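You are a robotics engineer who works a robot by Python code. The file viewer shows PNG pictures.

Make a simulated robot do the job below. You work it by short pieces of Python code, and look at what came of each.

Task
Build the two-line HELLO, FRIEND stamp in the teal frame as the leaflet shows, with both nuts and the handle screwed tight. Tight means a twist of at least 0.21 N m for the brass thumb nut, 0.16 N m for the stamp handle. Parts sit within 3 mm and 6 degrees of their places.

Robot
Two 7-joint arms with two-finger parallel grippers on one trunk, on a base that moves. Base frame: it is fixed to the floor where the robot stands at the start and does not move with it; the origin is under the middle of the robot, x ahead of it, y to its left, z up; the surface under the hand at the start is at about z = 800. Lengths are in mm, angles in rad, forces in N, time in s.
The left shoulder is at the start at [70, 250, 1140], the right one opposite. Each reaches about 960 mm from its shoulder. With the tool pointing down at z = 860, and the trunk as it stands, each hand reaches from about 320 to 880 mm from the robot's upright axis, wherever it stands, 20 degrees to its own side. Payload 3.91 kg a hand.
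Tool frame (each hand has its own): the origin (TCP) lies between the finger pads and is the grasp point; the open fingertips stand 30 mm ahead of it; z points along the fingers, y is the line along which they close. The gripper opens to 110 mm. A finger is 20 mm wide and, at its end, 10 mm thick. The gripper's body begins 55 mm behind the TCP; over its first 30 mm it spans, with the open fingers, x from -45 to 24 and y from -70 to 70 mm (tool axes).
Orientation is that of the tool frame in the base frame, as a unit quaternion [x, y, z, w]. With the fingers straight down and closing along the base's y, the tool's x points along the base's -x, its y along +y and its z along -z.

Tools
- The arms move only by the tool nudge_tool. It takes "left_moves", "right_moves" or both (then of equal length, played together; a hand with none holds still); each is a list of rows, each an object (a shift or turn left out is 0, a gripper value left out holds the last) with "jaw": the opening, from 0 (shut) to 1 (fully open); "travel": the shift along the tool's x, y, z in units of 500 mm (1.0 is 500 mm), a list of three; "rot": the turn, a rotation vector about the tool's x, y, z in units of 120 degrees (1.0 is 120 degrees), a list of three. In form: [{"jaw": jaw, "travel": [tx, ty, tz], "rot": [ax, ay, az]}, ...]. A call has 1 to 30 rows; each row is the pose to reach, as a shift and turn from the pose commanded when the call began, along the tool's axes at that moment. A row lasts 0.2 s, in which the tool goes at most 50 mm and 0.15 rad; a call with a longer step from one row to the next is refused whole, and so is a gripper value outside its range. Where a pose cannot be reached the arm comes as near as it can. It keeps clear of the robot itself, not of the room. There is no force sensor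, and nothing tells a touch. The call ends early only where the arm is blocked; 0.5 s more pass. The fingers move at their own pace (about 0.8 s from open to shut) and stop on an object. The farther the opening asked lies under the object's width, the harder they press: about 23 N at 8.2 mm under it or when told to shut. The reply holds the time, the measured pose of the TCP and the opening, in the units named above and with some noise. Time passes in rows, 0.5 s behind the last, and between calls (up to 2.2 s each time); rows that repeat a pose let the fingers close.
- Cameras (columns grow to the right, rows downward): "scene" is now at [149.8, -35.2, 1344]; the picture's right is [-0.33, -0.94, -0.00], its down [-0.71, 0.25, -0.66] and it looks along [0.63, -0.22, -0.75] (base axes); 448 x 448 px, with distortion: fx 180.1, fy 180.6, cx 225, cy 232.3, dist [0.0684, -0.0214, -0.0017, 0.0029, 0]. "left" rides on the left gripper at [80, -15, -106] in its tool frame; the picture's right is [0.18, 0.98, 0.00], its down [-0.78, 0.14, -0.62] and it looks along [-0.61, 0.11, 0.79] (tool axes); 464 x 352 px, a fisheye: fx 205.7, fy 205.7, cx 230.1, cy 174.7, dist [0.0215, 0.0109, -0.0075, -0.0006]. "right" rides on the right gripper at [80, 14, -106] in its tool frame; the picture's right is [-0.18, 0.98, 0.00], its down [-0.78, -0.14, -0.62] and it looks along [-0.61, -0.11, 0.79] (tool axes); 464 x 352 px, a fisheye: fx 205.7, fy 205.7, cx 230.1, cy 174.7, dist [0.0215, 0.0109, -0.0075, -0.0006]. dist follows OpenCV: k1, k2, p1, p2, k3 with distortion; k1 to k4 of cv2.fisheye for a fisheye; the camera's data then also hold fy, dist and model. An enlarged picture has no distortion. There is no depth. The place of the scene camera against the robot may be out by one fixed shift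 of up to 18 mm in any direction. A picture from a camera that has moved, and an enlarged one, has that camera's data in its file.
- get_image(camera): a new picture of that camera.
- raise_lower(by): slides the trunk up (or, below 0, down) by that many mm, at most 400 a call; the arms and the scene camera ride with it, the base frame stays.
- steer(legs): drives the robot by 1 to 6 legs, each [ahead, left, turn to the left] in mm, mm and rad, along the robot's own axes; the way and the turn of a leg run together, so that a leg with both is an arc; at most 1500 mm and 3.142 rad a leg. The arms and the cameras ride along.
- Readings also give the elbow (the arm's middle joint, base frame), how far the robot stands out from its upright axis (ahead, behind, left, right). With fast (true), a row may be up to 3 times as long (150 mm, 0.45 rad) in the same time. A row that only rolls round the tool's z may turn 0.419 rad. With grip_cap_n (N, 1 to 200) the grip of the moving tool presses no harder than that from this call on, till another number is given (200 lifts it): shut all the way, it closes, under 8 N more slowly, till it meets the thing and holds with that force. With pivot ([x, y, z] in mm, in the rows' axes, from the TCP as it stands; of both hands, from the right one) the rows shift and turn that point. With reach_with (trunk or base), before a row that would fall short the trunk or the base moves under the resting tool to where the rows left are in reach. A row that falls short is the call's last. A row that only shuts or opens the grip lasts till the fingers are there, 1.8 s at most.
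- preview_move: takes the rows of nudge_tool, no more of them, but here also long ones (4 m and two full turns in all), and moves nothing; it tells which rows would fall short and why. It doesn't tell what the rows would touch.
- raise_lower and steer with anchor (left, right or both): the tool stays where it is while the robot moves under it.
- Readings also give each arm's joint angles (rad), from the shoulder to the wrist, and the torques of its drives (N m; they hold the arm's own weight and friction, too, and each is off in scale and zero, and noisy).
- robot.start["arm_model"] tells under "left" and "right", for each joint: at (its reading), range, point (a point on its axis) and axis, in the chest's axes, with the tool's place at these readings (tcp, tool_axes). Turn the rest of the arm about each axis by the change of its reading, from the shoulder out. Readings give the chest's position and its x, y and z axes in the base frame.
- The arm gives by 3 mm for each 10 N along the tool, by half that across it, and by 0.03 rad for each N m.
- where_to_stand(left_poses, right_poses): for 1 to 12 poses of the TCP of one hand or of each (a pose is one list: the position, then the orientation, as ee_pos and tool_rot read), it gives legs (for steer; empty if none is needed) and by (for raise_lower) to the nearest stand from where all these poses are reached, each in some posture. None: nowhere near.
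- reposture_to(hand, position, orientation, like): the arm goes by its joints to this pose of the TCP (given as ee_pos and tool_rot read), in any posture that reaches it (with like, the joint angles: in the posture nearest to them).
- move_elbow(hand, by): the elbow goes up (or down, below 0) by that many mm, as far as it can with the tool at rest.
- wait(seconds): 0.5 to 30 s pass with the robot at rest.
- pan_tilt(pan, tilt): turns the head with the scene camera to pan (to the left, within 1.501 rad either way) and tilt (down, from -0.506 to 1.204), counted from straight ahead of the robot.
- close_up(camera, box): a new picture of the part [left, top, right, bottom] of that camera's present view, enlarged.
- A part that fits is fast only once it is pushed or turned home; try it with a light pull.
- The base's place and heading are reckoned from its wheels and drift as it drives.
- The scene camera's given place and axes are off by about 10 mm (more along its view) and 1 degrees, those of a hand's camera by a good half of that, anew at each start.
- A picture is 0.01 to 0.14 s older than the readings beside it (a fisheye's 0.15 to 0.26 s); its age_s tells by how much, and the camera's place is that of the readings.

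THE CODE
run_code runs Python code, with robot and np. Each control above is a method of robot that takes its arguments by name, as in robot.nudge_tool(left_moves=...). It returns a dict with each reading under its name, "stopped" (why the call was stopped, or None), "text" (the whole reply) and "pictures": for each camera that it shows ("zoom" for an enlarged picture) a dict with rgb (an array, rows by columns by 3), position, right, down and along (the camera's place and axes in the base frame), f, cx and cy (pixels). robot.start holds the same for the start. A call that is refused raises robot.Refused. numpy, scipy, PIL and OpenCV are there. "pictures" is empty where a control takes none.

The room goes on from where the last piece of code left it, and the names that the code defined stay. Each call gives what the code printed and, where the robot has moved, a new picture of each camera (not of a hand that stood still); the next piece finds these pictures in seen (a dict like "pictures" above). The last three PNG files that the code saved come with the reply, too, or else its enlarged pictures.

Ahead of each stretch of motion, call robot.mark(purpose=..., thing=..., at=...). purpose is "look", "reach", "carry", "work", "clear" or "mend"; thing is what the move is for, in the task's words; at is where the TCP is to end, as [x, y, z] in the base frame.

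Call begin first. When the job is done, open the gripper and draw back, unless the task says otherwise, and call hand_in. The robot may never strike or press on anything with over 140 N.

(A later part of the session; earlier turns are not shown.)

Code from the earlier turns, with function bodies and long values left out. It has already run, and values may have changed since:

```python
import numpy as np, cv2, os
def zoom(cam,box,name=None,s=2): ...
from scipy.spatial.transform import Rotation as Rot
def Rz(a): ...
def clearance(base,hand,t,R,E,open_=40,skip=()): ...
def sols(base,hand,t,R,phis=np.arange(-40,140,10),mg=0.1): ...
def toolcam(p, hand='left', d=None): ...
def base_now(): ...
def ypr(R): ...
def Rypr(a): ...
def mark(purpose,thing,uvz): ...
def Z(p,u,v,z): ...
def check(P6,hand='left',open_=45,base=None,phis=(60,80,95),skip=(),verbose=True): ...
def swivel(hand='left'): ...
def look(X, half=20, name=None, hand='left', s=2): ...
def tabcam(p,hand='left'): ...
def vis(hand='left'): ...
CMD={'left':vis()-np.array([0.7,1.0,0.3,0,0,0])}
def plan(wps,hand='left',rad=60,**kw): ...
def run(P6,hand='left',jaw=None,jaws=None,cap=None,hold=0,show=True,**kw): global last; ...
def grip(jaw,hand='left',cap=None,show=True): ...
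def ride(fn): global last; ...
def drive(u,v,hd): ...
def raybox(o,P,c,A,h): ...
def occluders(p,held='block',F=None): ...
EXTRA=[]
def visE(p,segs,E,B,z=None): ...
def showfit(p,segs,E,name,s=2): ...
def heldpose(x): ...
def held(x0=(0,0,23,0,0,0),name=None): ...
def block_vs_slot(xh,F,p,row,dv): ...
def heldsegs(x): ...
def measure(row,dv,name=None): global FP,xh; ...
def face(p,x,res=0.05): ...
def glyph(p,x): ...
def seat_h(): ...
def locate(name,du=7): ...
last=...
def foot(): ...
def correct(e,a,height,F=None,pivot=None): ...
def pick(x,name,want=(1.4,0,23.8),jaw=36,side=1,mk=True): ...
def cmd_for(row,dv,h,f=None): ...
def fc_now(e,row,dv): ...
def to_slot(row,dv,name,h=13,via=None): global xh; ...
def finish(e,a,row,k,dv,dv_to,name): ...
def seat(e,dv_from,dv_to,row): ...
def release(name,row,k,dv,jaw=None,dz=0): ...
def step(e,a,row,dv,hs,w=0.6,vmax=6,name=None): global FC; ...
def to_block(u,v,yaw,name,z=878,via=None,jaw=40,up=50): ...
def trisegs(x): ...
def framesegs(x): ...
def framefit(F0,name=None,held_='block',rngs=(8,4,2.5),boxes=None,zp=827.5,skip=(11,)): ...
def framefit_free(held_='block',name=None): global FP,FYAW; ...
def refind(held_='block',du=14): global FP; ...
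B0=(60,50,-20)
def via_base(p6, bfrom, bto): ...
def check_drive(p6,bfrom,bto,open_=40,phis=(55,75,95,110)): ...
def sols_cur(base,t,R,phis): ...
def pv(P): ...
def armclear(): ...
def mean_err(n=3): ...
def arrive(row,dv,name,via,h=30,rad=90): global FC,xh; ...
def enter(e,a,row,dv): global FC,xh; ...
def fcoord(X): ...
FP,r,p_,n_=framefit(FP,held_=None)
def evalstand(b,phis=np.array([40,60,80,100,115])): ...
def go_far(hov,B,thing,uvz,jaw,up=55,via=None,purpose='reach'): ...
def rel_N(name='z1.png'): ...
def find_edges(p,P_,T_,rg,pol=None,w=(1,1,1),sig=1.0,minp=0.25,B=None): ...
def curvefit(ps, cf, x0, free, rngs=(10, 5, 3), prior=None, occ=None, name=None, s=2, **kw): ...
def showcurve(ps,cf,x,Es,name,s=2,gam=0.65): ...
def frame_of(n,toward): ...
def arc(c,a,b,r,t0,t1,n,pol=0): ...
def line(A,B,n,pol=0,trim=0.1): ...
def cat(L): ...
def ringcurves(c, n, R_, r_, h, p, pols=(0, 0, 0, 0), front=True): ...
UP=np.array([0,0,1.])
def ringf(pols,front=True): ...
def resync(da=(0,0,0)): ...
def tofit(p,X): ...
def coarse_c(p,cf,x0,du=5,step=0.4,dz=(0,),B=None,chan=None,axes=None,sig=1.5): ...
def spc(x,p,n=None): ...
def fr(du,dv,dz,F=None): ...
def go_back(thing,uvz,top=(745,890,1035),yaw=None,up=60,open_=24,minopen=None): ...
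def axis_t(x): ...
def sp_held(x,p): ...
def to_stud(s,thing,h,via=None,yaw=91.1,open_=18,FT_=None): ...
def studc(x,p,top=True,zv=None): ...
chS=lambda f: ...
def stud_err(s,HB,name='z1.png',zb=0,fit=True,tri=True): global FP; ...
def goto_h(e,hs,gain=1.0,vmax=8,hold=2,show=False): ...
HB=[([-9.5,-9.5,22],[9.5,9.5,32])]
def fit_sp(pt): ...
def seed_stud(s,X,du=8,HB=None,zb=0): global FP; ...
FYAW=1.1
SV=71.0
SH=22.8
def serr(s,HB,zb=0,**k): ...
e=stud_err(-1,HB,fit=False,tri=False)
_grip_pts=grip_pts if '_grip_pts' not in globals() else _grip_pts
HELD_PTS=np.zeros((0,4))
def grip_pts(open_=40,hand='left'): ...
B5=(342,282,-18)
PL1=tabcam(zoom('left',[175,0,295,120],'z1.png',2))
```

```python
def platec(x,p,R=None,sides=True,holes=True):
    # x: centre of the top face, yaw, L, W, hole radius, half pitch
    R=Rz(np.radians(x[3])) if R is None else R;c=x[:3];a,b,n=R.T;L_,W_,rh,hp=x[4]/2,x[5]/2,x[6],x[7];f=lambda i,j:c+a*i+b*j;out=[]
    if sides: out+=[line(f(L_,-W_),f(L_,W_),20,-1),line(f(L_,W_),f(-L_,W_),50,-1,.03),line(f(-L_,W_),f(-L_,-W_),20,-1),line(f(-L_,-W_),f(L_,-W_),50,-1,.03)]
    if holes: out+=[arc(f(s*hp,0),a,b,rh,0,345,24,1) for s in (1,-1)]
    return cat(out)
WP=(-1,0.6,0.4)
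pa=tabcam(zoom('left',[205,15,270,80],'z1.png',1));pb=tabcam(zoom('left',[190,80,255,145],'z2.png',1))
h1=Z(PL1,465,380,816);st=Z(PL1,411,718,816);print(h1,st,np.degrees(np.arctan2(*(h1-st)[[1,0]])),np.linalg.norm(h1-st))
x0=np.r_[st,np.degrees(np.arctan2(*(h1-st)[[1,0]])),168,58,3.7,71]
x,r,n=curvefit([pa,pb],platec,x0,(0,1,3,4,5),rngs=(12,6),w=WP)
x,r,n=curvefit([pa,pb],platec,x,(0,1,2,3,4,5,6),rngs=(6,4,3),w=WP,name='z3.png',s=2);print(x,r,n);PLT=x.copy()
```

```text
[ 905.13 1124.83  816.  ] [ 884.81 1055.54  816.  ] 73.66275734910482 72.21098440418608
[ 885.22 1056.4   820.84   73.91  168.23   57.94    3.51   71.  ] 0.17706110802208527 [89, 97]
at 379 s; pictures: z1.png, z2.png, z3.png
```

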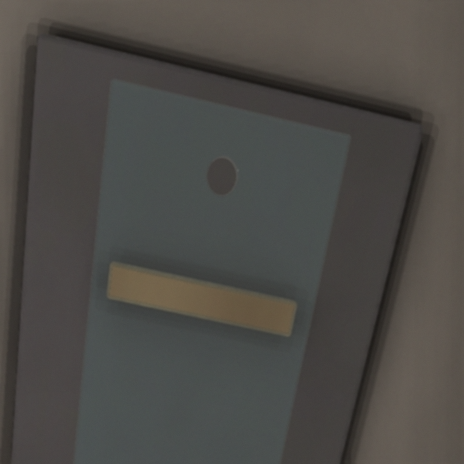

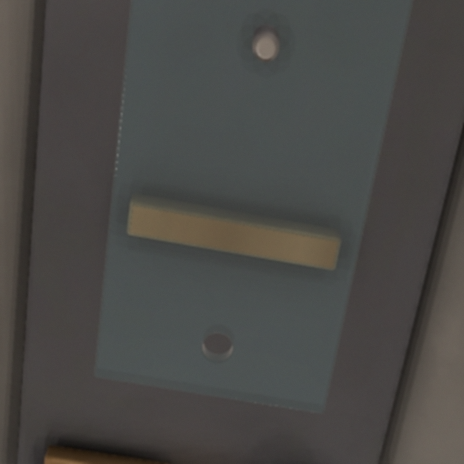

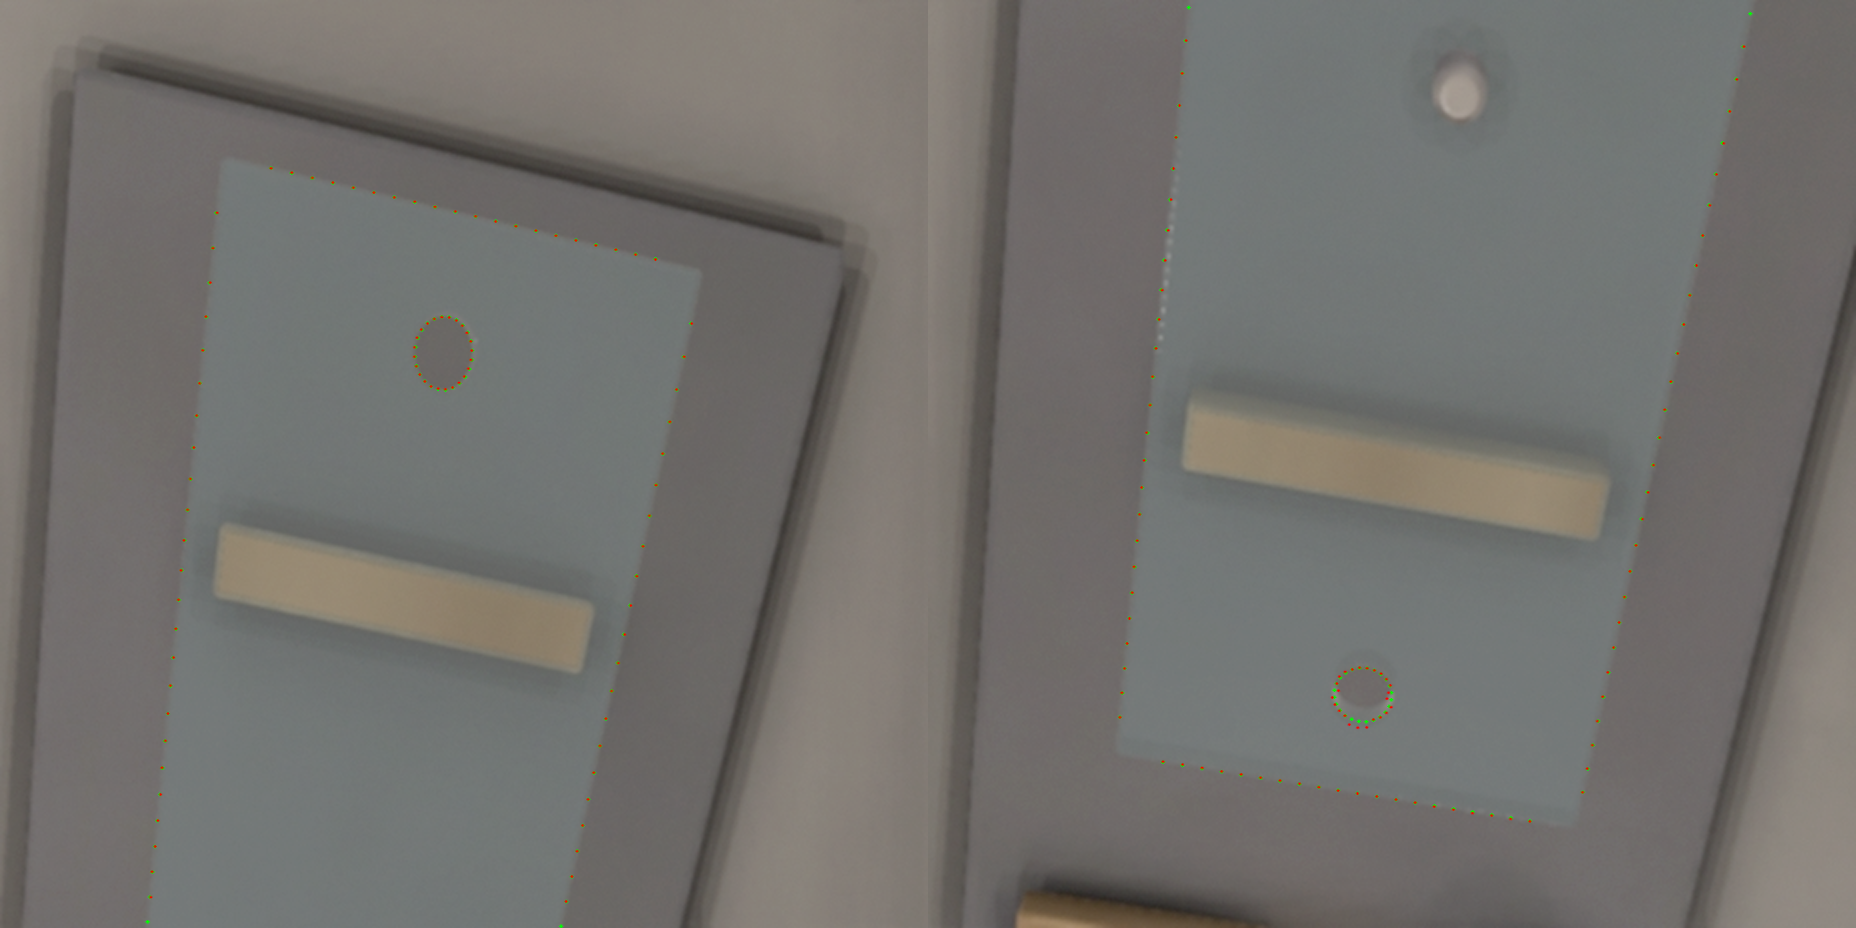

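```python
ax=Rz(np.radians(PLT[3]))[:,0];g=np.r_[PLT[:3]-17*ax,PLT[3],0,0];g[2]=820.8+30-6
mark('reach','plate',g[:3])
ride(lambda:robot.raise_lower(by=-85));resync()
P=plan([g+[0,0,45,0,0,0]],rad=20);P=np.vstack([P,[g+[0,0,k,0,0,0] for k in (33,25,22)]]);check(P,open_=76,phis=(40,60,80))
run(P,hold=2);print(armclear(),swivel())
def plate_pics(x,names=None):
    R=Rz(np.radians(x[3]));full=tabcam(robot.get_image(camera='left')['pictures']['left'])
    return [tabcam(zoom('left',b,n,1)) for b,n in zip(([195,0,305,85],[180,75,290,150],[180,135,290,212]),names or [None]*3)]
ps=plate_pics(PLT,['z1.png','z2.png','z3.png'])
```

```text
base [ 348.    292.77  -18.55 1318.  ] hand [ 888.35 1037.6   924.79   73.57    0.03    0.01] None
CMD [ 888.35 1037.6   924.79   73.57    0.03    0.01] vis [ 888.35 1037.6   924.79   73.81   -0.04   -0.14]
  arm clear {40: (86, 'wall'), 60: (86, 'pink'), 80: (55, 'pink')} hand clear (58, 'wall') 
  qmin [-1.08  1.42 -0.14  0.91  1.87 -1.04 -2.3 ] qmax [-0.48  1.46  0.48  1.    1.88 -1.   -2.27]
t=383 at [ 881.51 1041.02  867.86   74.29   -0.11   -0.06] open 75.5 | vis-cmd [ 1.01  0.95  1.06  0.37 -0.11 -0.06] read-cmd [1.19 1.29 3.  ] 
    q [ 0.28  1.54 -1.17  0.92  2.19 -0.87 -2.37] tau [ 7.09 24.35  5.91 -5.12 -0.11 -0.03  0.57] chest 1317.7
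((np.float64(91.14710956594024), 'wall'), (np.float64(62.46966743463577), 'wall')) 42.0
at 383 s; pictures: scene, right, left, z1.png, z2.png, z3.png
```

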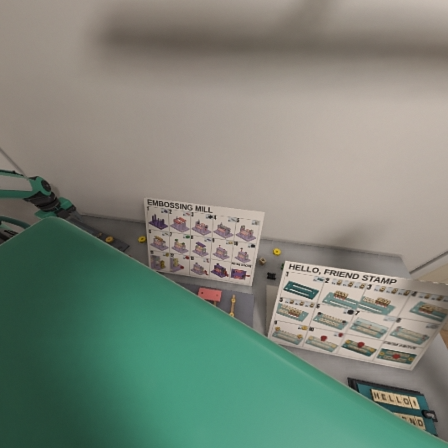

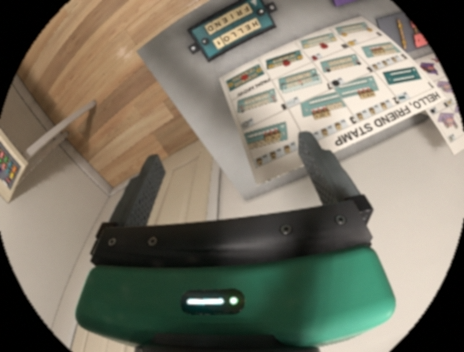

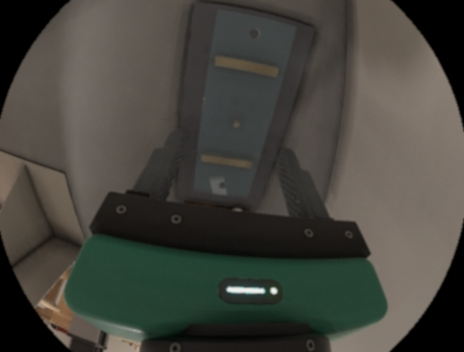

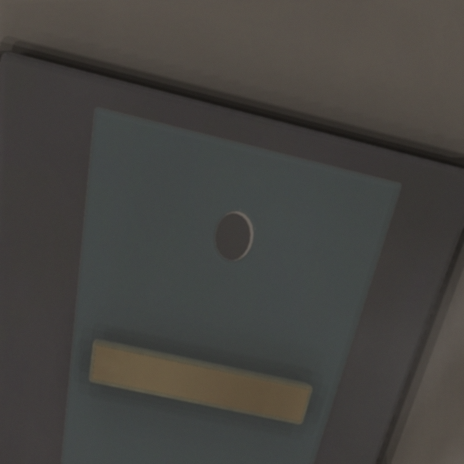

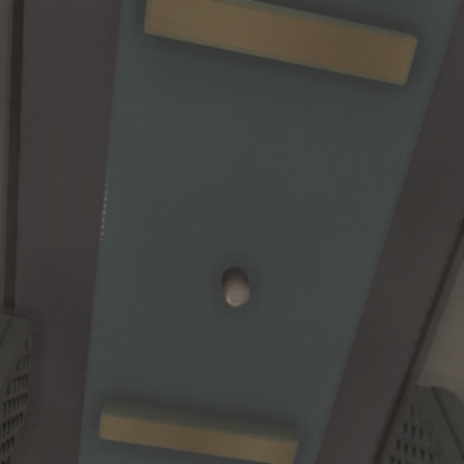

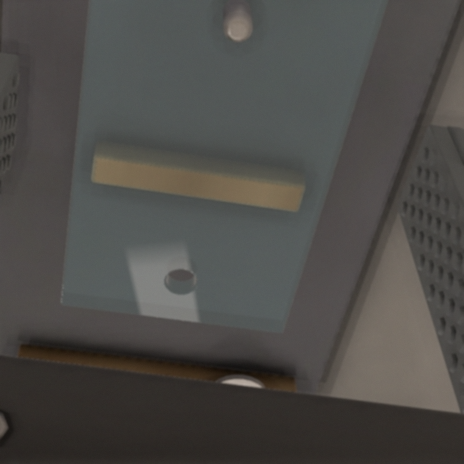

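```python
x,r,n=curvefit(ps,platec,PLT,(0,1,2,3),rngs=(12,6,4,3),w=WP)
x,r,n=curvefit(ps,platec,x,(0,1,2,3,6,7),rngs=(4,3),w=WP,name='z1.png',s=1);print(x,r,n,tofit(ps[0],x),ypr(ps[0]['Rtool']));PLT=x.copy()
ax=Rz(np.radians(x[3]))[:,0]
q1=look(x[:3]-71*ax,16,'z2.png');q2=look(x[:3]+[0,0,4],12,'z3.png')
```

```text
[ 886.55 1058.35  819.16   74.37  168.23   57.94    3.69   71.19] 0.275450662762059 [75, 60, 94] [17.95  0.11 48.73] [74.29 -0.11 -0.06]
at 383 s; pictures: z1.png, z2.png, z3.png
```

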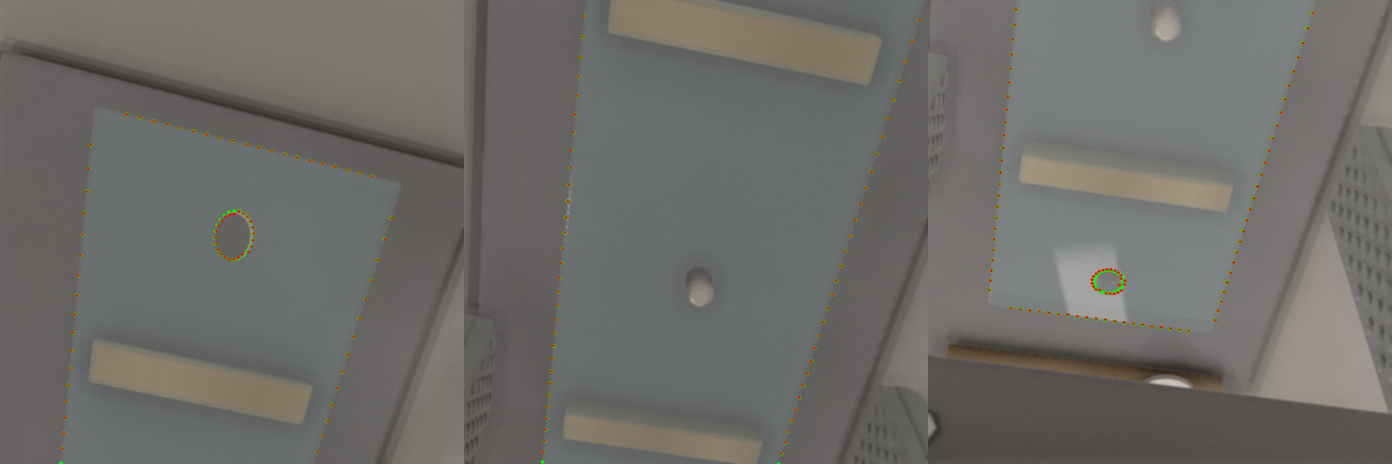

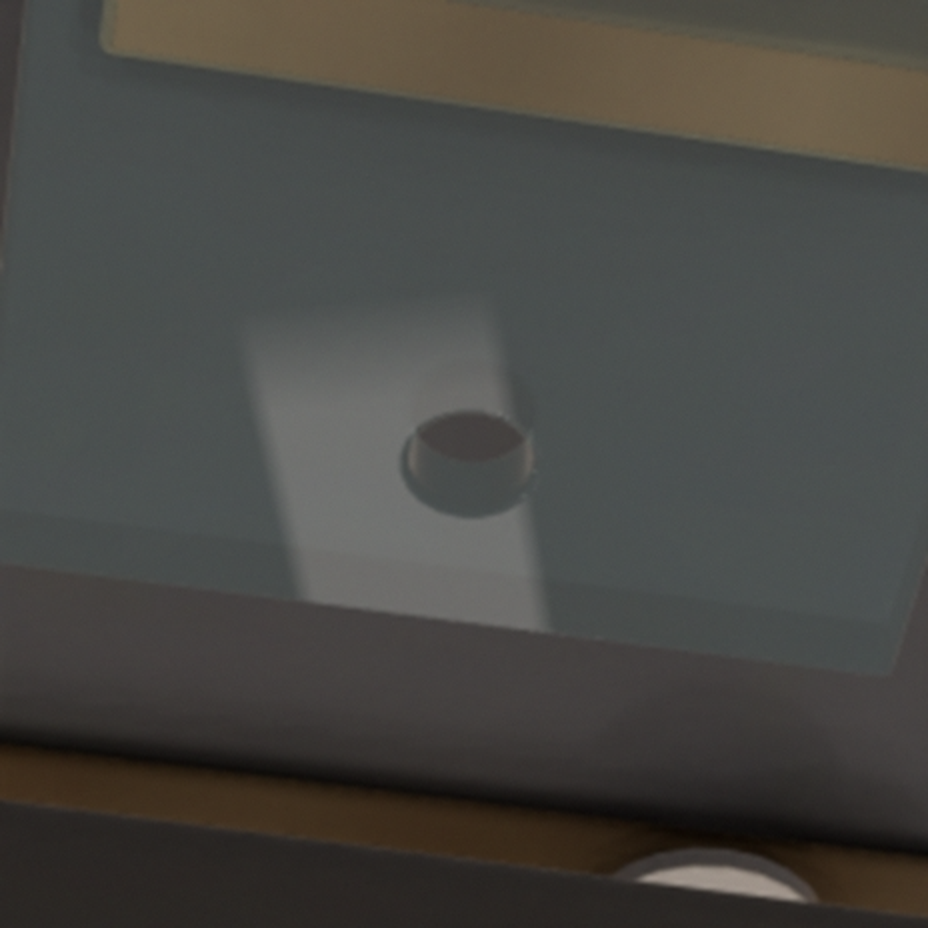

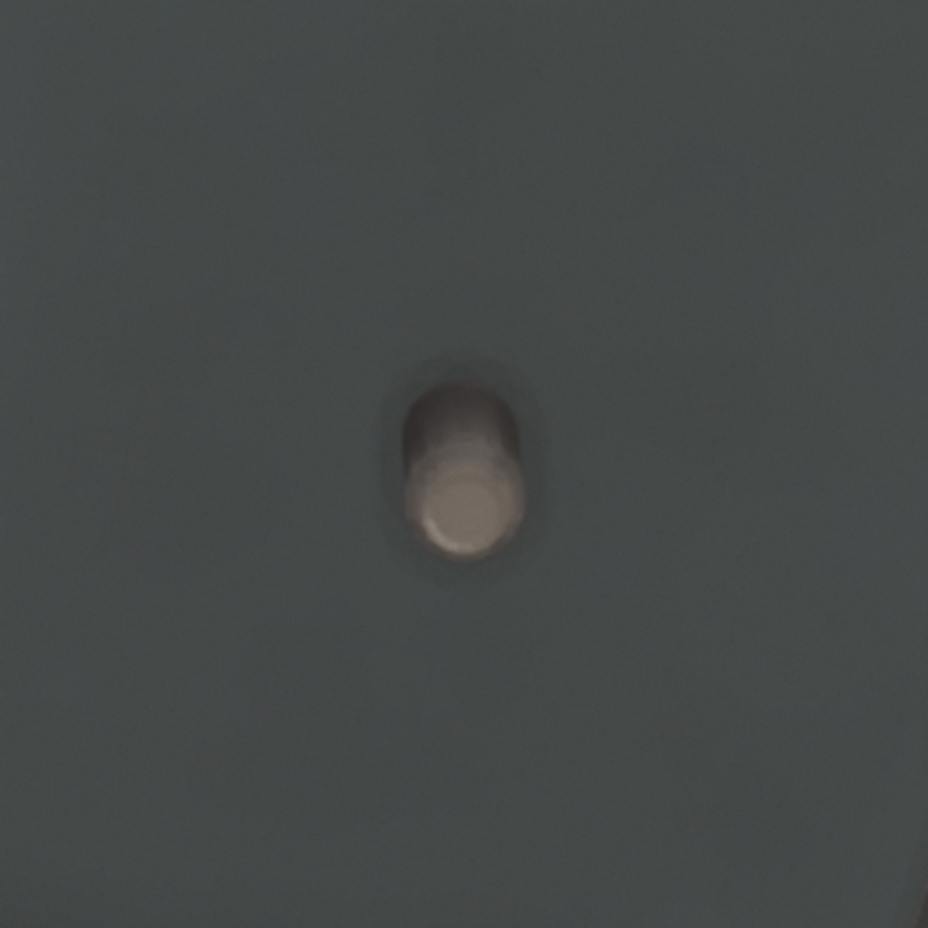

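```python
t=tofit(ps[0],PLT);c=CMD['left'].copy();c[:3]+=ps[0]['Rtool']@np.array([0.5,t[1],t[2]-24.6])
run(plan([c+[0,0,8,0,0,0],c],vmax=9,rad=4),jaw=68,hold=2)
ps=plate_pics(PLT)
x,r,n=curvefit(ps,platec,PLT,(0,1,2,3),rngs=(12,6,4,3),w=WP,name='z1.png',s=1,occ=lambda p,x:occluders(p,None));t=tofit(ps[0],x);dy=x[3]-ypr(ps[0]['Rtool'])[0];print(x,r,n,t,ypr(ps[0]['Rtool']),dy)
assert abs(t[1])<3 and 22<t[2]<27 and r<0.6
c=CMD['left'].copy();c[:3]+=ps[0]['Rtool']@np.array([0,t[1]*.7,(t[2]-24.3)*.8]);c[3]+=dy*.7
run([c,c],jaws=[None,0]);print(last['left_opening'])
```

```text
t=384 at [ 881.76 1040.26  843.73   74.33    0.09   -0.05] open 67.8 | vis-cmd [ 0.98 -0.3   1.07  0.41  0.09 -0.05] read-cmd [ 0.08 -0.09  2.03] 
    q [ 0.28  1.48 -1.17  0.87  2.18 -0.86 -2.39] tau [ 6.52 25.34  4.99 -4.81 -0.18  0.15  0.5 ] chest 1317.7
[ 887.55 1057.94  819.87   73.92  168.23   57.94    3.69   71.19] 0.15982770489761294 [72, 44, 47] [18.62  0.77 23.83] [74.33  0.09 -0.05] -0.4045638772457778
t=386 at [ 881.37 1039.42  843.99   73.96   -0.14   -0.35] open 57.3 | vis-cmd [ 0.07 -0.99  0.95  0.33 -0.14 -0.35] read-cmd [-0.46 -0.08  1.86] 
    q [ 0.27  1.48 -1.17  0.87  2.19 -0.86 -2.4 ] tau [ 6.9  24.18  5.74 -5.03 -0.01  0.04  0.42] chest 1317.7
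57.3
at 386 s; pictures: scene, left, z1.png
```

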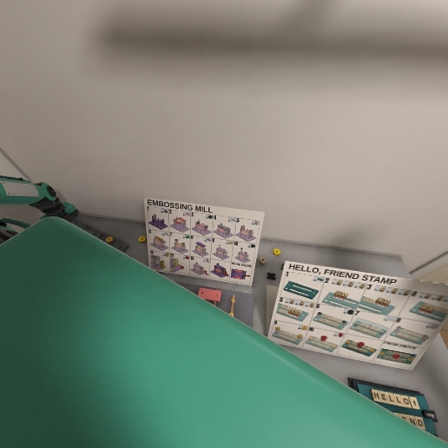

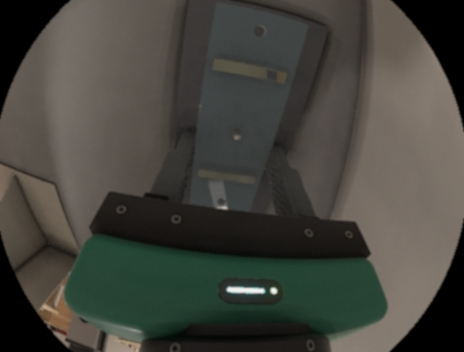

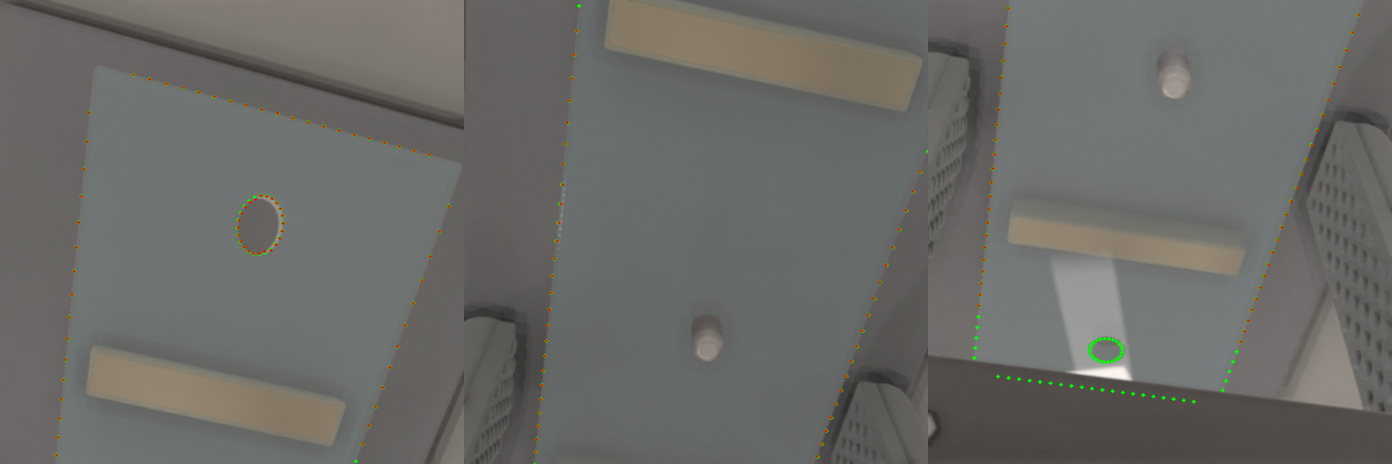

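```python
def plR(x): return Rot.from_euler('zyx',x[[3,8,9]],degrees=True).as_matrix()@np.diag([1,-1,-1.])
def pl_held(x,p): return platec(x,p,plR(x))
def tocc(p,x=None):
    o=last['left_opening']/2;B=[]
    def tb(lo,hi): lo=np.array(lo,float);hi=np.array(hi,float);B.append(((lo+hi)/2,np.eye(3),(hi-lo)/2))
    for s in(-1,1):
        tb([-11.5,min(s*(o-1),s*(o+12)),-55],[11.5,max(s*(o-1),s*(o+12)),31.5]);tb([-11.5,min(s*o,s*(o+22)),-55],[11.5,max(s*o,s*(o+22)),7])
    tb([-45,-80,-110],[24.0,80,-55.5]);return B
def fit_plate(x0,name='z1.png',rngs=(8,4,3),**k):
    ps=[toolcam(zoom('left',b)) for b in ([200,0,315,85],[180,75,295,150],[180,135,290,212])]
    x,r,n=curvefit(ps,pl_held,x0,(0,1,2,3,8,9),rngs=rngs,w=WP,name=name,s=1,occ=tocc,prior=lambda x:np.array([x[9]/0.3]),**k);print('   plate',x[[0,1,2,3,8,9]],'res %.2f'%r,n);return x
xp=fit_plate(np.array([18.6,0,24.2,0,168.23,57.94,3.69,71.19,0,0]));xp0=xp.copy()
mark('carry','plate',fr(0,-18,38))
c=CMD['left'];run(plan([c+[0,0,25,0,0,0],c+[-2,-4,85,0,0,0]],vmax=25,rad=10),hold=2)
xp=fit_plate(xp,'z2.png')
```

```text
plate [18.81 -0.12 24.37  0.31 -0.2   0.44] res 0.19 [73, 33, 54]
t=387 at [ 880.2  1036.17  929.23   73.88   -0.01   -0.15] open 57.3 | vis-cmd [ 0.89 -0.24  1.19  0.25 -0.01 -0.15] read-cmd [-0.49  1.63  1.46] 
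    q [ 0.27  1.68 -1.15  1.07  2.2  -0.89 -2.33] tau [ 6.96 25.11  7.05 -5.72 -0.12  0.03  0.33] chest 1317.7
   plate [18.78 -0.16 24.73  0.32  0.04  0.01] res 0.19 [73, 33, 57]
at 387 s; pictures: scene, left, z1.png, z2.png
```

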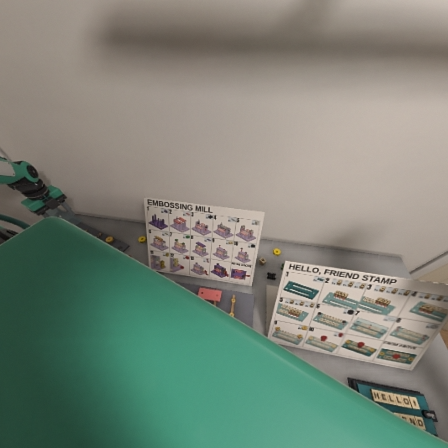

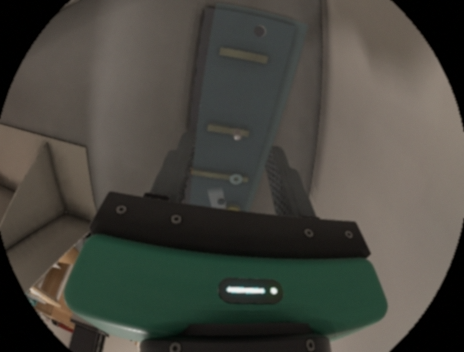

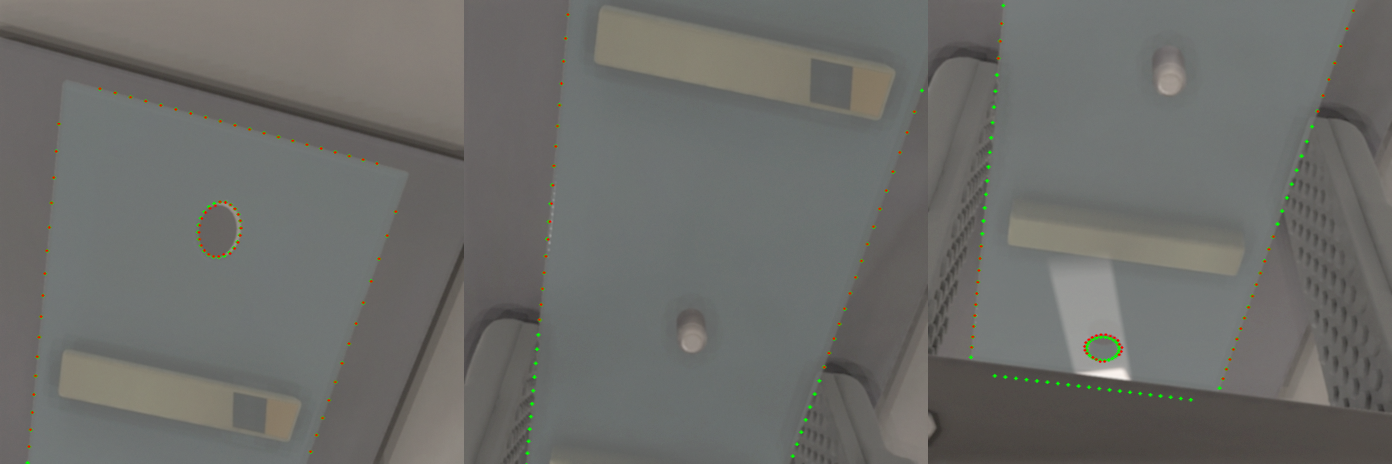

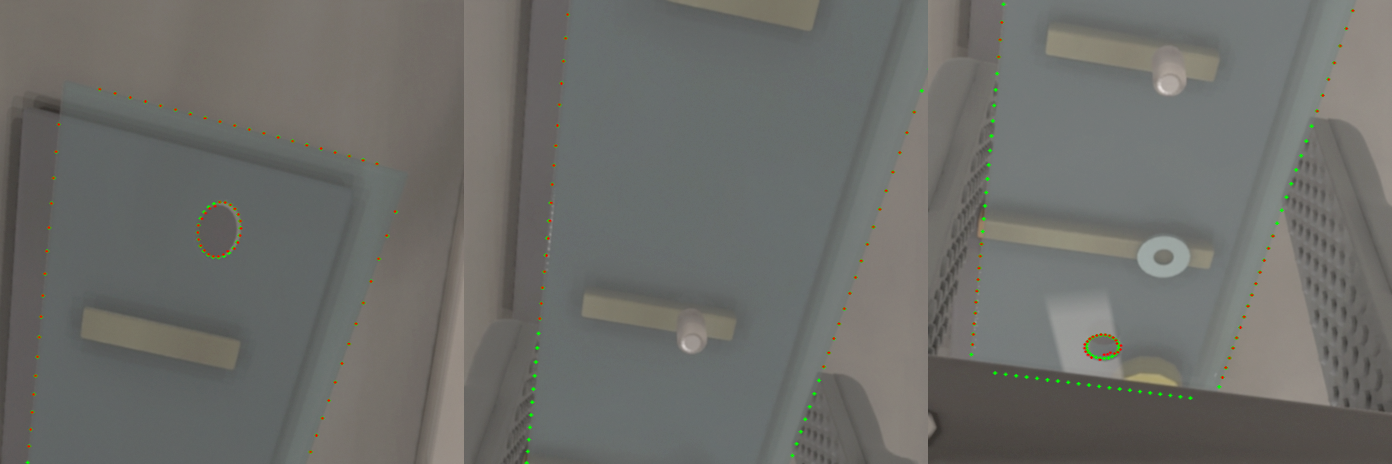

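```python
HELD_PTS=np.array([[xx,yy,27,2] for xx in (-66,-20,20,60,103) for yy in (-29,29)],float)
ride(lambda:robot.raise_lower(by=85))
check_drive(CMD['left'],base_now(),B0,open_=58)
drive(*B0);resync()
g=np.r_[fr(0,-18.8,SH+24)+[0,0,28.7],91.1,0,0]
P=plan([[560,300,1030,80],[510,40,1012,89],g+[0,0,45,0,0,0],g+[0,0,20,0,0,0]],rad=[90,90,22]);P=np.vstack([P,[g+[0,0,k,0,0,0] for k in (10,4,0)]]);res_,g_=check(P,open_=58)
assert g_[0]>40
run(P,hold=2)
xp=fit_plate(xp,'z2.png')
```

```text
base [ 347.86  292.79  -18.55 1401.3 ] hand [ 879.6  1037.92 1010.81   73.69   -0.03   -0.04] None
  drive clear (35, 'pink')
base [  56.68   55.33  -20.15 1399.6 ] hand [ 614.18  781.05 1011.71   71.98    0.04   -0.06] None
CMD [ 615.07  780.78 1012.89   71.98    0.04   -0.06] vis [ 615.07  780.78 1012.89   72.23    0.03   -0.21]
  arm clear {60: (184, 'hello'), 80: (184, 'hello'), 95: (184, 'hello')} hand clear (54, 'pink') 
  qmin [-1.14  0.04 -2.01  1.13  1.16 -1.24 -2.15] qmax [ 1.39  1.46  0.78  2.19  1.55 -1.08  0.32]
t=399 at [ 511.35 -183.89  901.81   91.41    0.11   -0.18] open 57.3 | vis-cmd [ 5.22  0.88 -0.27  0.31  0.11 -0.18] read-cmd [4.63 0.97 0.93] 
    q [ 0.66  0.07 -1.16  1.4   0.62 -1.62 -0.1 ] tau [20.26 -7.53  6.67  7.55  0.01  0.15  0.41] chest 1400.6
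   plate [18.71 -0.12 24.86  0.29 -0.06 -0.04] res 0.19 [72, 34, 57]
at 399 s; pictures: scene, right, left, z2.png
```

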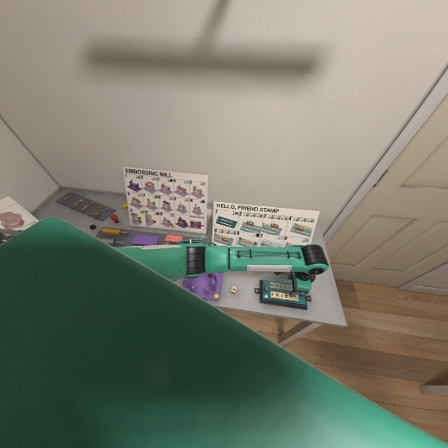

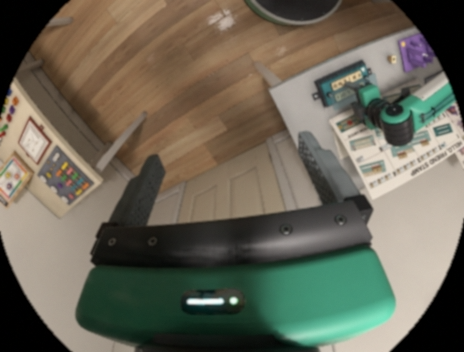

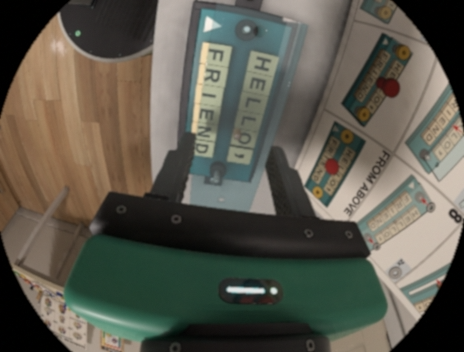

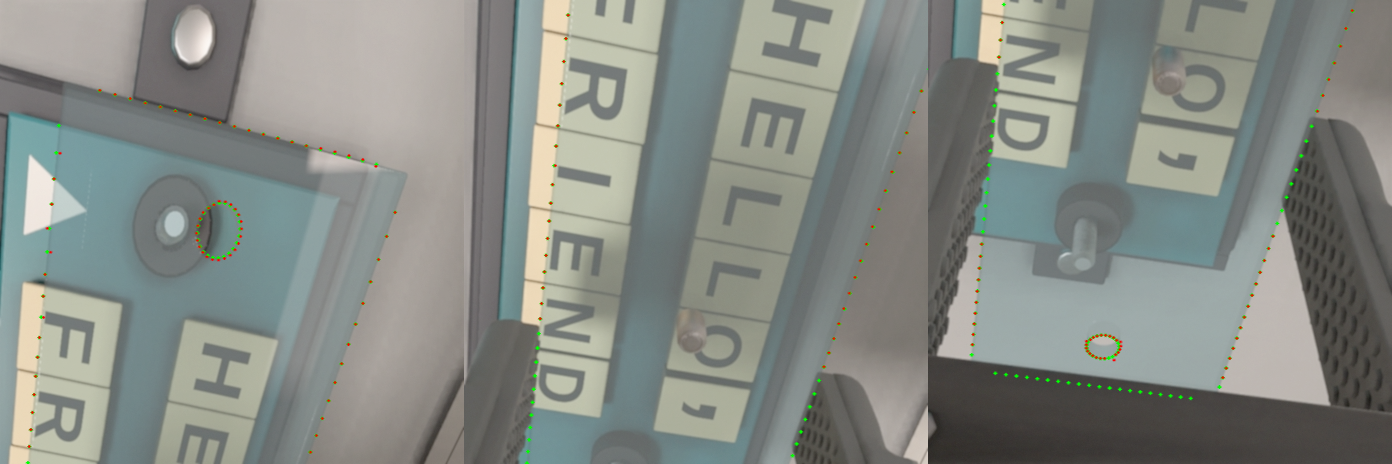

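```python
def tipc(x,p):
    c=x[:3];a,b,n=frame_of(UP,p['position']-c);return arc(c,a,b,x[3],0,345,24,-1)
def tip2(x,p):
    c=x[:3];a,b,n=frame_of(UP,p['position']-c);R_=2.97
    return cat([arc(c,a,b,x[3],0,345,24,0),line(c+b*R_-n*13,c+b*R_-n*2,12,-1),line(c-b*R_-n*2,c-b*R_-n*13,12,-1)])
def plate_err(names=('z1.png','z2.png'),tri=True,du=2.5):
    global FP,FYAW
    if tri: refind()
    FP,r,p_,n_=framefit(FP,'z3.png',None);out=[];Rp=plR(xp)
    for s,nm in zip((1,-1),names):
        p=look(fr(0,s*SV,SH-4),14);X=fr(0,s*SV,SH)+p['ttool']-p_['ttool'];cf=tipc if s>0 else tip2
        x0=coarse_c(p,cf,np.r_[X,2.1],du=du,step=.2,sig=2)
        x,r2,n=curvefit(p,cf,x0,(0,1,3),rngs=(5,3),name=nm,s=1,sig=1.5)
        hole=p['ttool']+p['Rtool']@(xp[:3]+Rp@np.array([s*71.0,0,-4]))
        e=Rz(-np.radians(FP[3]))@(hole-x[:3]);e0=Rz(-np.radians(FP[3]))@(hole-X);out.append(e)
        print('   stud',s,'hole-tip',e,'(by frame',e0,') r %.2f res %.2f'%(x[3],r2),n)
    out=np.array(out);e=out.mean(0);yaw=np.degrees(-(out[0,0]-out[1,0])/142);pit=np.degrees((out[0,2]-out[1,2])/142)
    print('   frame',FP,'res %.2f'%r,n_,'e',e,'yaw err %.2f'%yaw,'pitch err %.2f'%pit,'tool',ypr(p['Rtool']));return e,yaw,pit
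e,ey,ep=plate_err()
```

```text
coarse frame [ 505.22 -163.48  827.5     1.3 ]
   stud 1 hole-tip [ 5.99 -1.3  22.18] (by frame [ 5.97 -1.61 22.18] ) r 1.98 res 0.05 [24]
   stud -1 hole-tip [ 6.11 -1.16 22.61] (by frame [ 6.23 -1.61 22.61] ) r 1.98 res 0.21 [48]
   frame [ 504.73 -163.75  827.71    1.01] res 0.20 [156, 48, 44] e [ 6.05 -1.23 22.4 ] yaw err 0.05 pitch err -0.17 tool [91.41  0.11 -0.18]
at 399 s; pictures: z3.png, z1.png, z2.png
```

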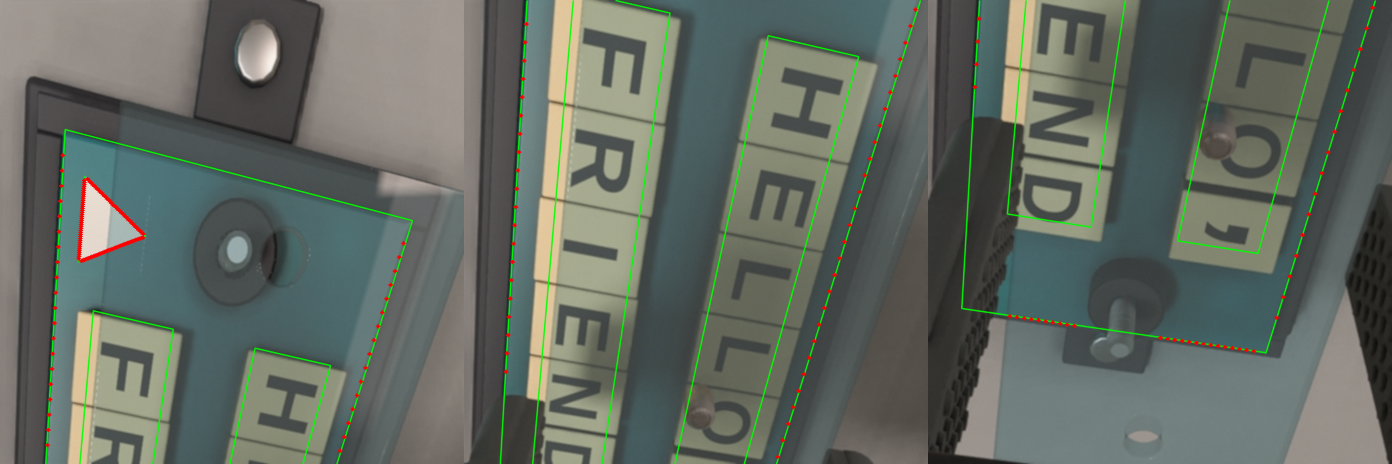

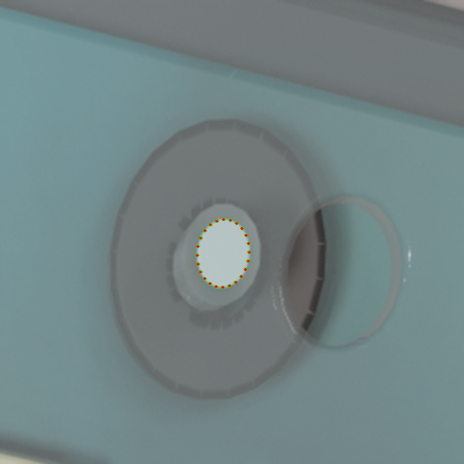

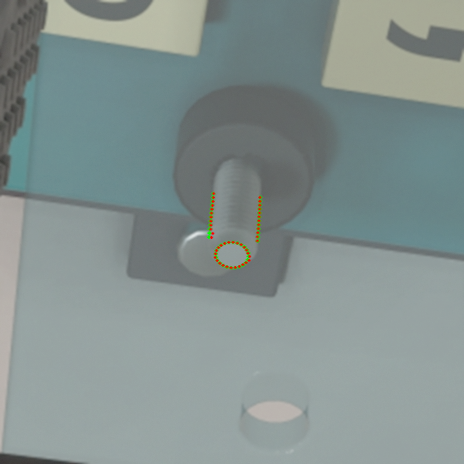

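```python
goto_h(e,[12,3],gain=0.92,vmax=9)
e,ey,ep=plate_err()
```

```text
coarse frame [ 504.23 -165.75  827.5     1.3 ]
   stud 1 hole-tip [ 0.12 -0.27  4.1 ] (by frame [ 0.14 -0.6   4.1 ] ) r 1.99 res 0.06 [24]
   stud -1 hole-tip [0.19 0.13 4.56] (by frame [ 0.23 -0.59  4.56] ) r 1.98 res 0.46 [48]
   frame [ 503.73 -165.89  827.21    1.02] res 0.13 [157, 44, 40] e [ 0.16 -0.07  4.33] yaw err 0.03 pitch err -0.19 tool [91.35  0.13 -0.24]
at 400 s; pictures: scene, left, z3.png, z1.png, z2.png
```

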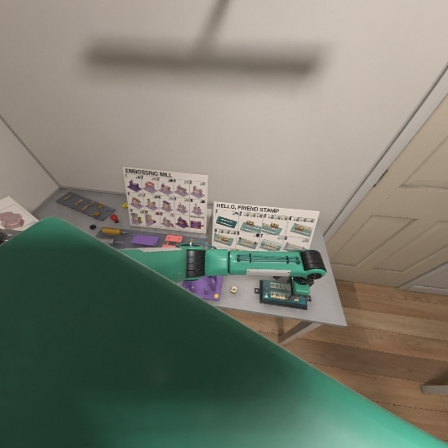

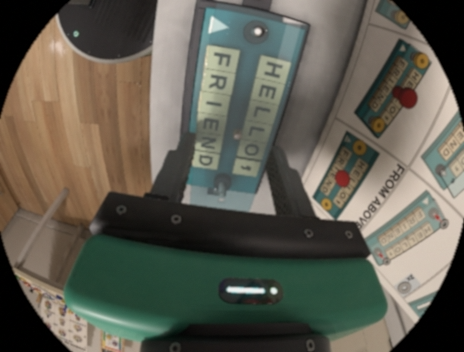

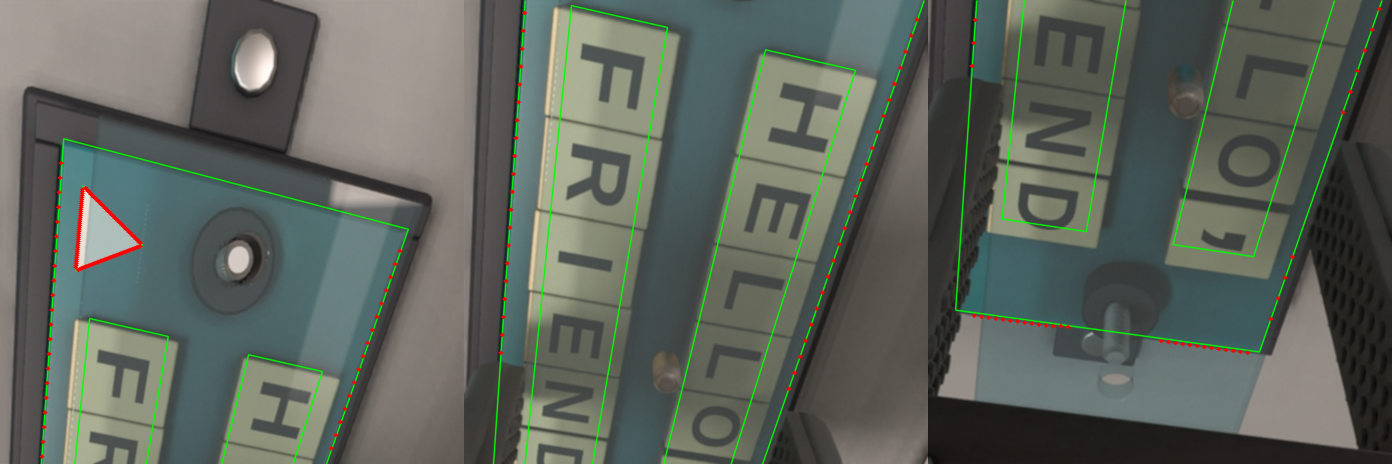

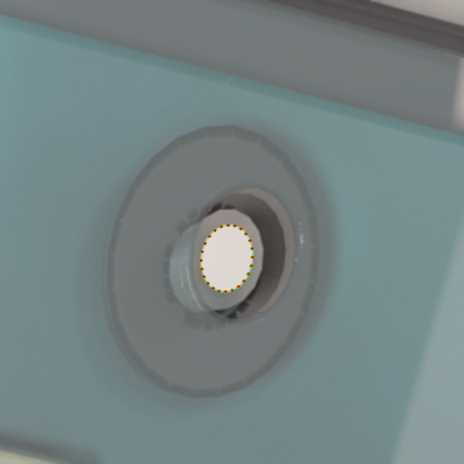

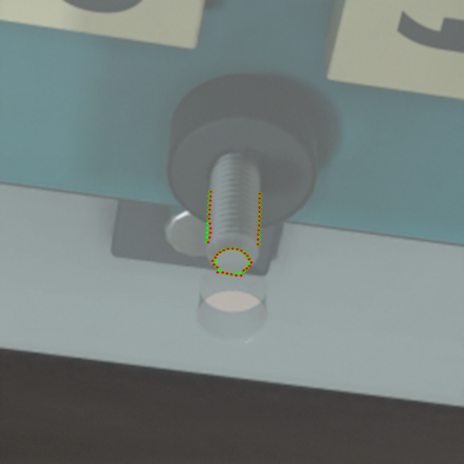

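```python
goto_h(e,[1,-3.0],gain=1,vmax=3.5)
xp=fit_plate(xp,None,rngs=(4,3));e,ey,ep=plate_err()
```

```text
plate [18.69 -0.09 24.88  0.28 -0.09  0.38] res 0.23 [70, 34, 59]
   coarse frame [ 503.73 -165.89  827.5     1.3 ]
   stud 1 hole-tip [ 0.68  0.47 -2.68] (by frame [ 0.82  0.1  -2.68] ) r 1.99 res 0.05 [24]
   stud -1 hole-tip [ 0.82  1.04 -2.27] (by frame [ 0.78  0.1  -2.27] ) r 1.96 res 0.16 [48]
   frame [ 503.61 -166.07  826.71    1.15] res 0.15 [158, 43, 24] e [ 0.75  0.76 -2.47] yaw err 0.06 pitch err -0.16 tool [91.42  0.08 -0.12]
at 401 s; pictures: scene, left, z3.png, z1.png, z2.png
```

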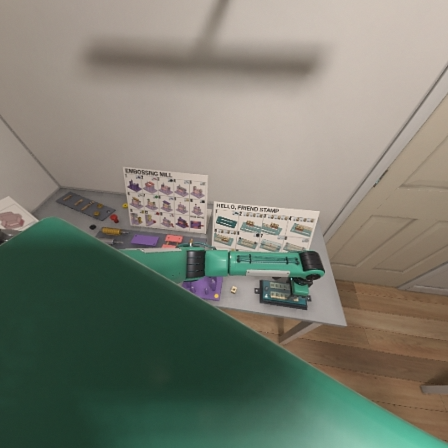

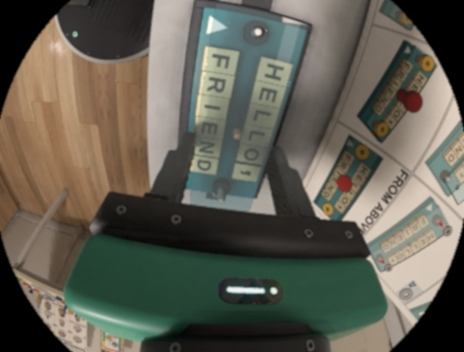

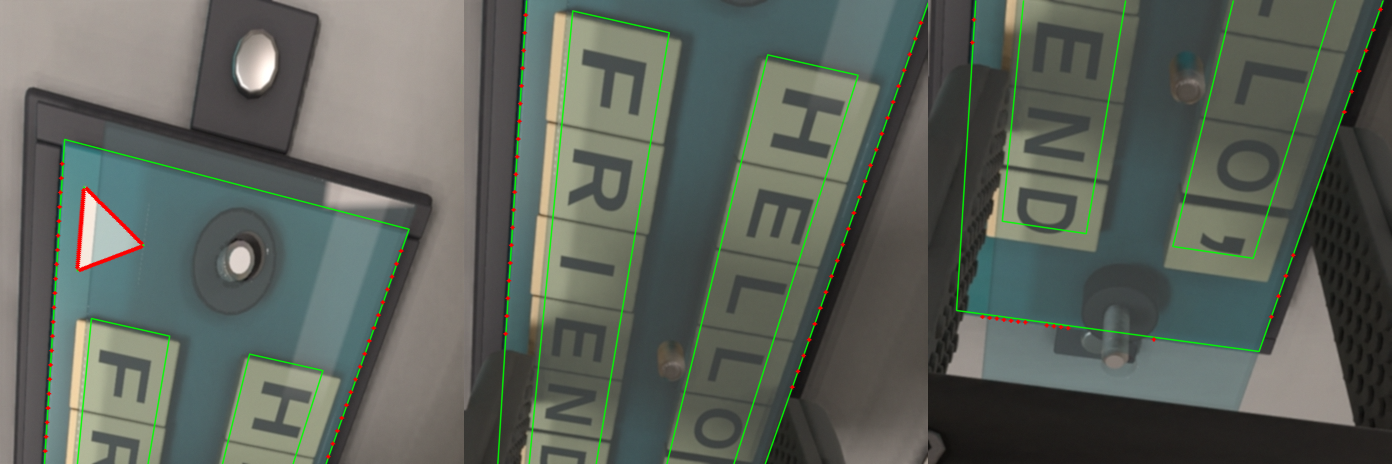

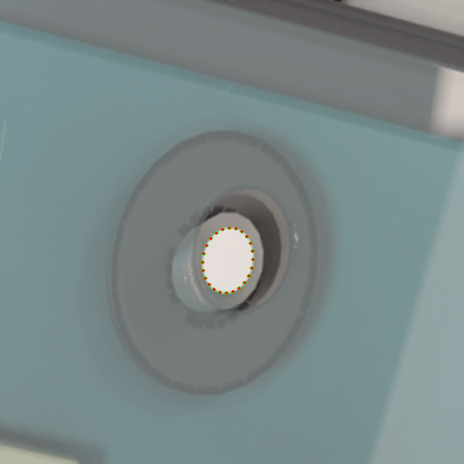

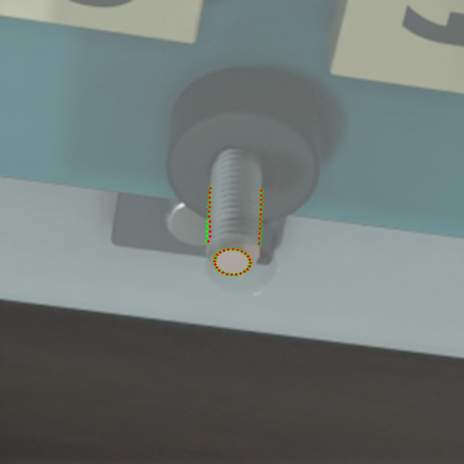

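```python
goto_h(e,[-7,-14.1],gain=0.7,vmax=5)
xp=fit_plate(xp,None,rngs=(4,3));e,ey,ep=plate_err()
```

```text
plate [18.68 -0.12 24.95  0.3  -0.22  0.16] res 0.28 [72, 34, 50]
   coarse frame [ 505.11 -167.07  827.5     1.3 ]
   stud 1 hole-tip [  0.11  -0.08 -13.81] (by frame [  0.18  -0.39 -13.81] ) r 1.99 res 0.05 [24]
   stud -1 hole-tip [  0.46  -2.08 -13.51] (by frame [  0.27  -0.39 -13.51] ) r 1.66 res 1.73 [48]
   frame [ 505.07 -166.93  827.15    1.1 ] res 0.12 [159, 40, 10] e [  0.29  -1.08 -13.66] yaw err 0.14 pitch err -0.12 tool [91.44 -0.1  -0.15]
at 403 s; pictures: scene, left, z3.png, z1.png, z2.png
```

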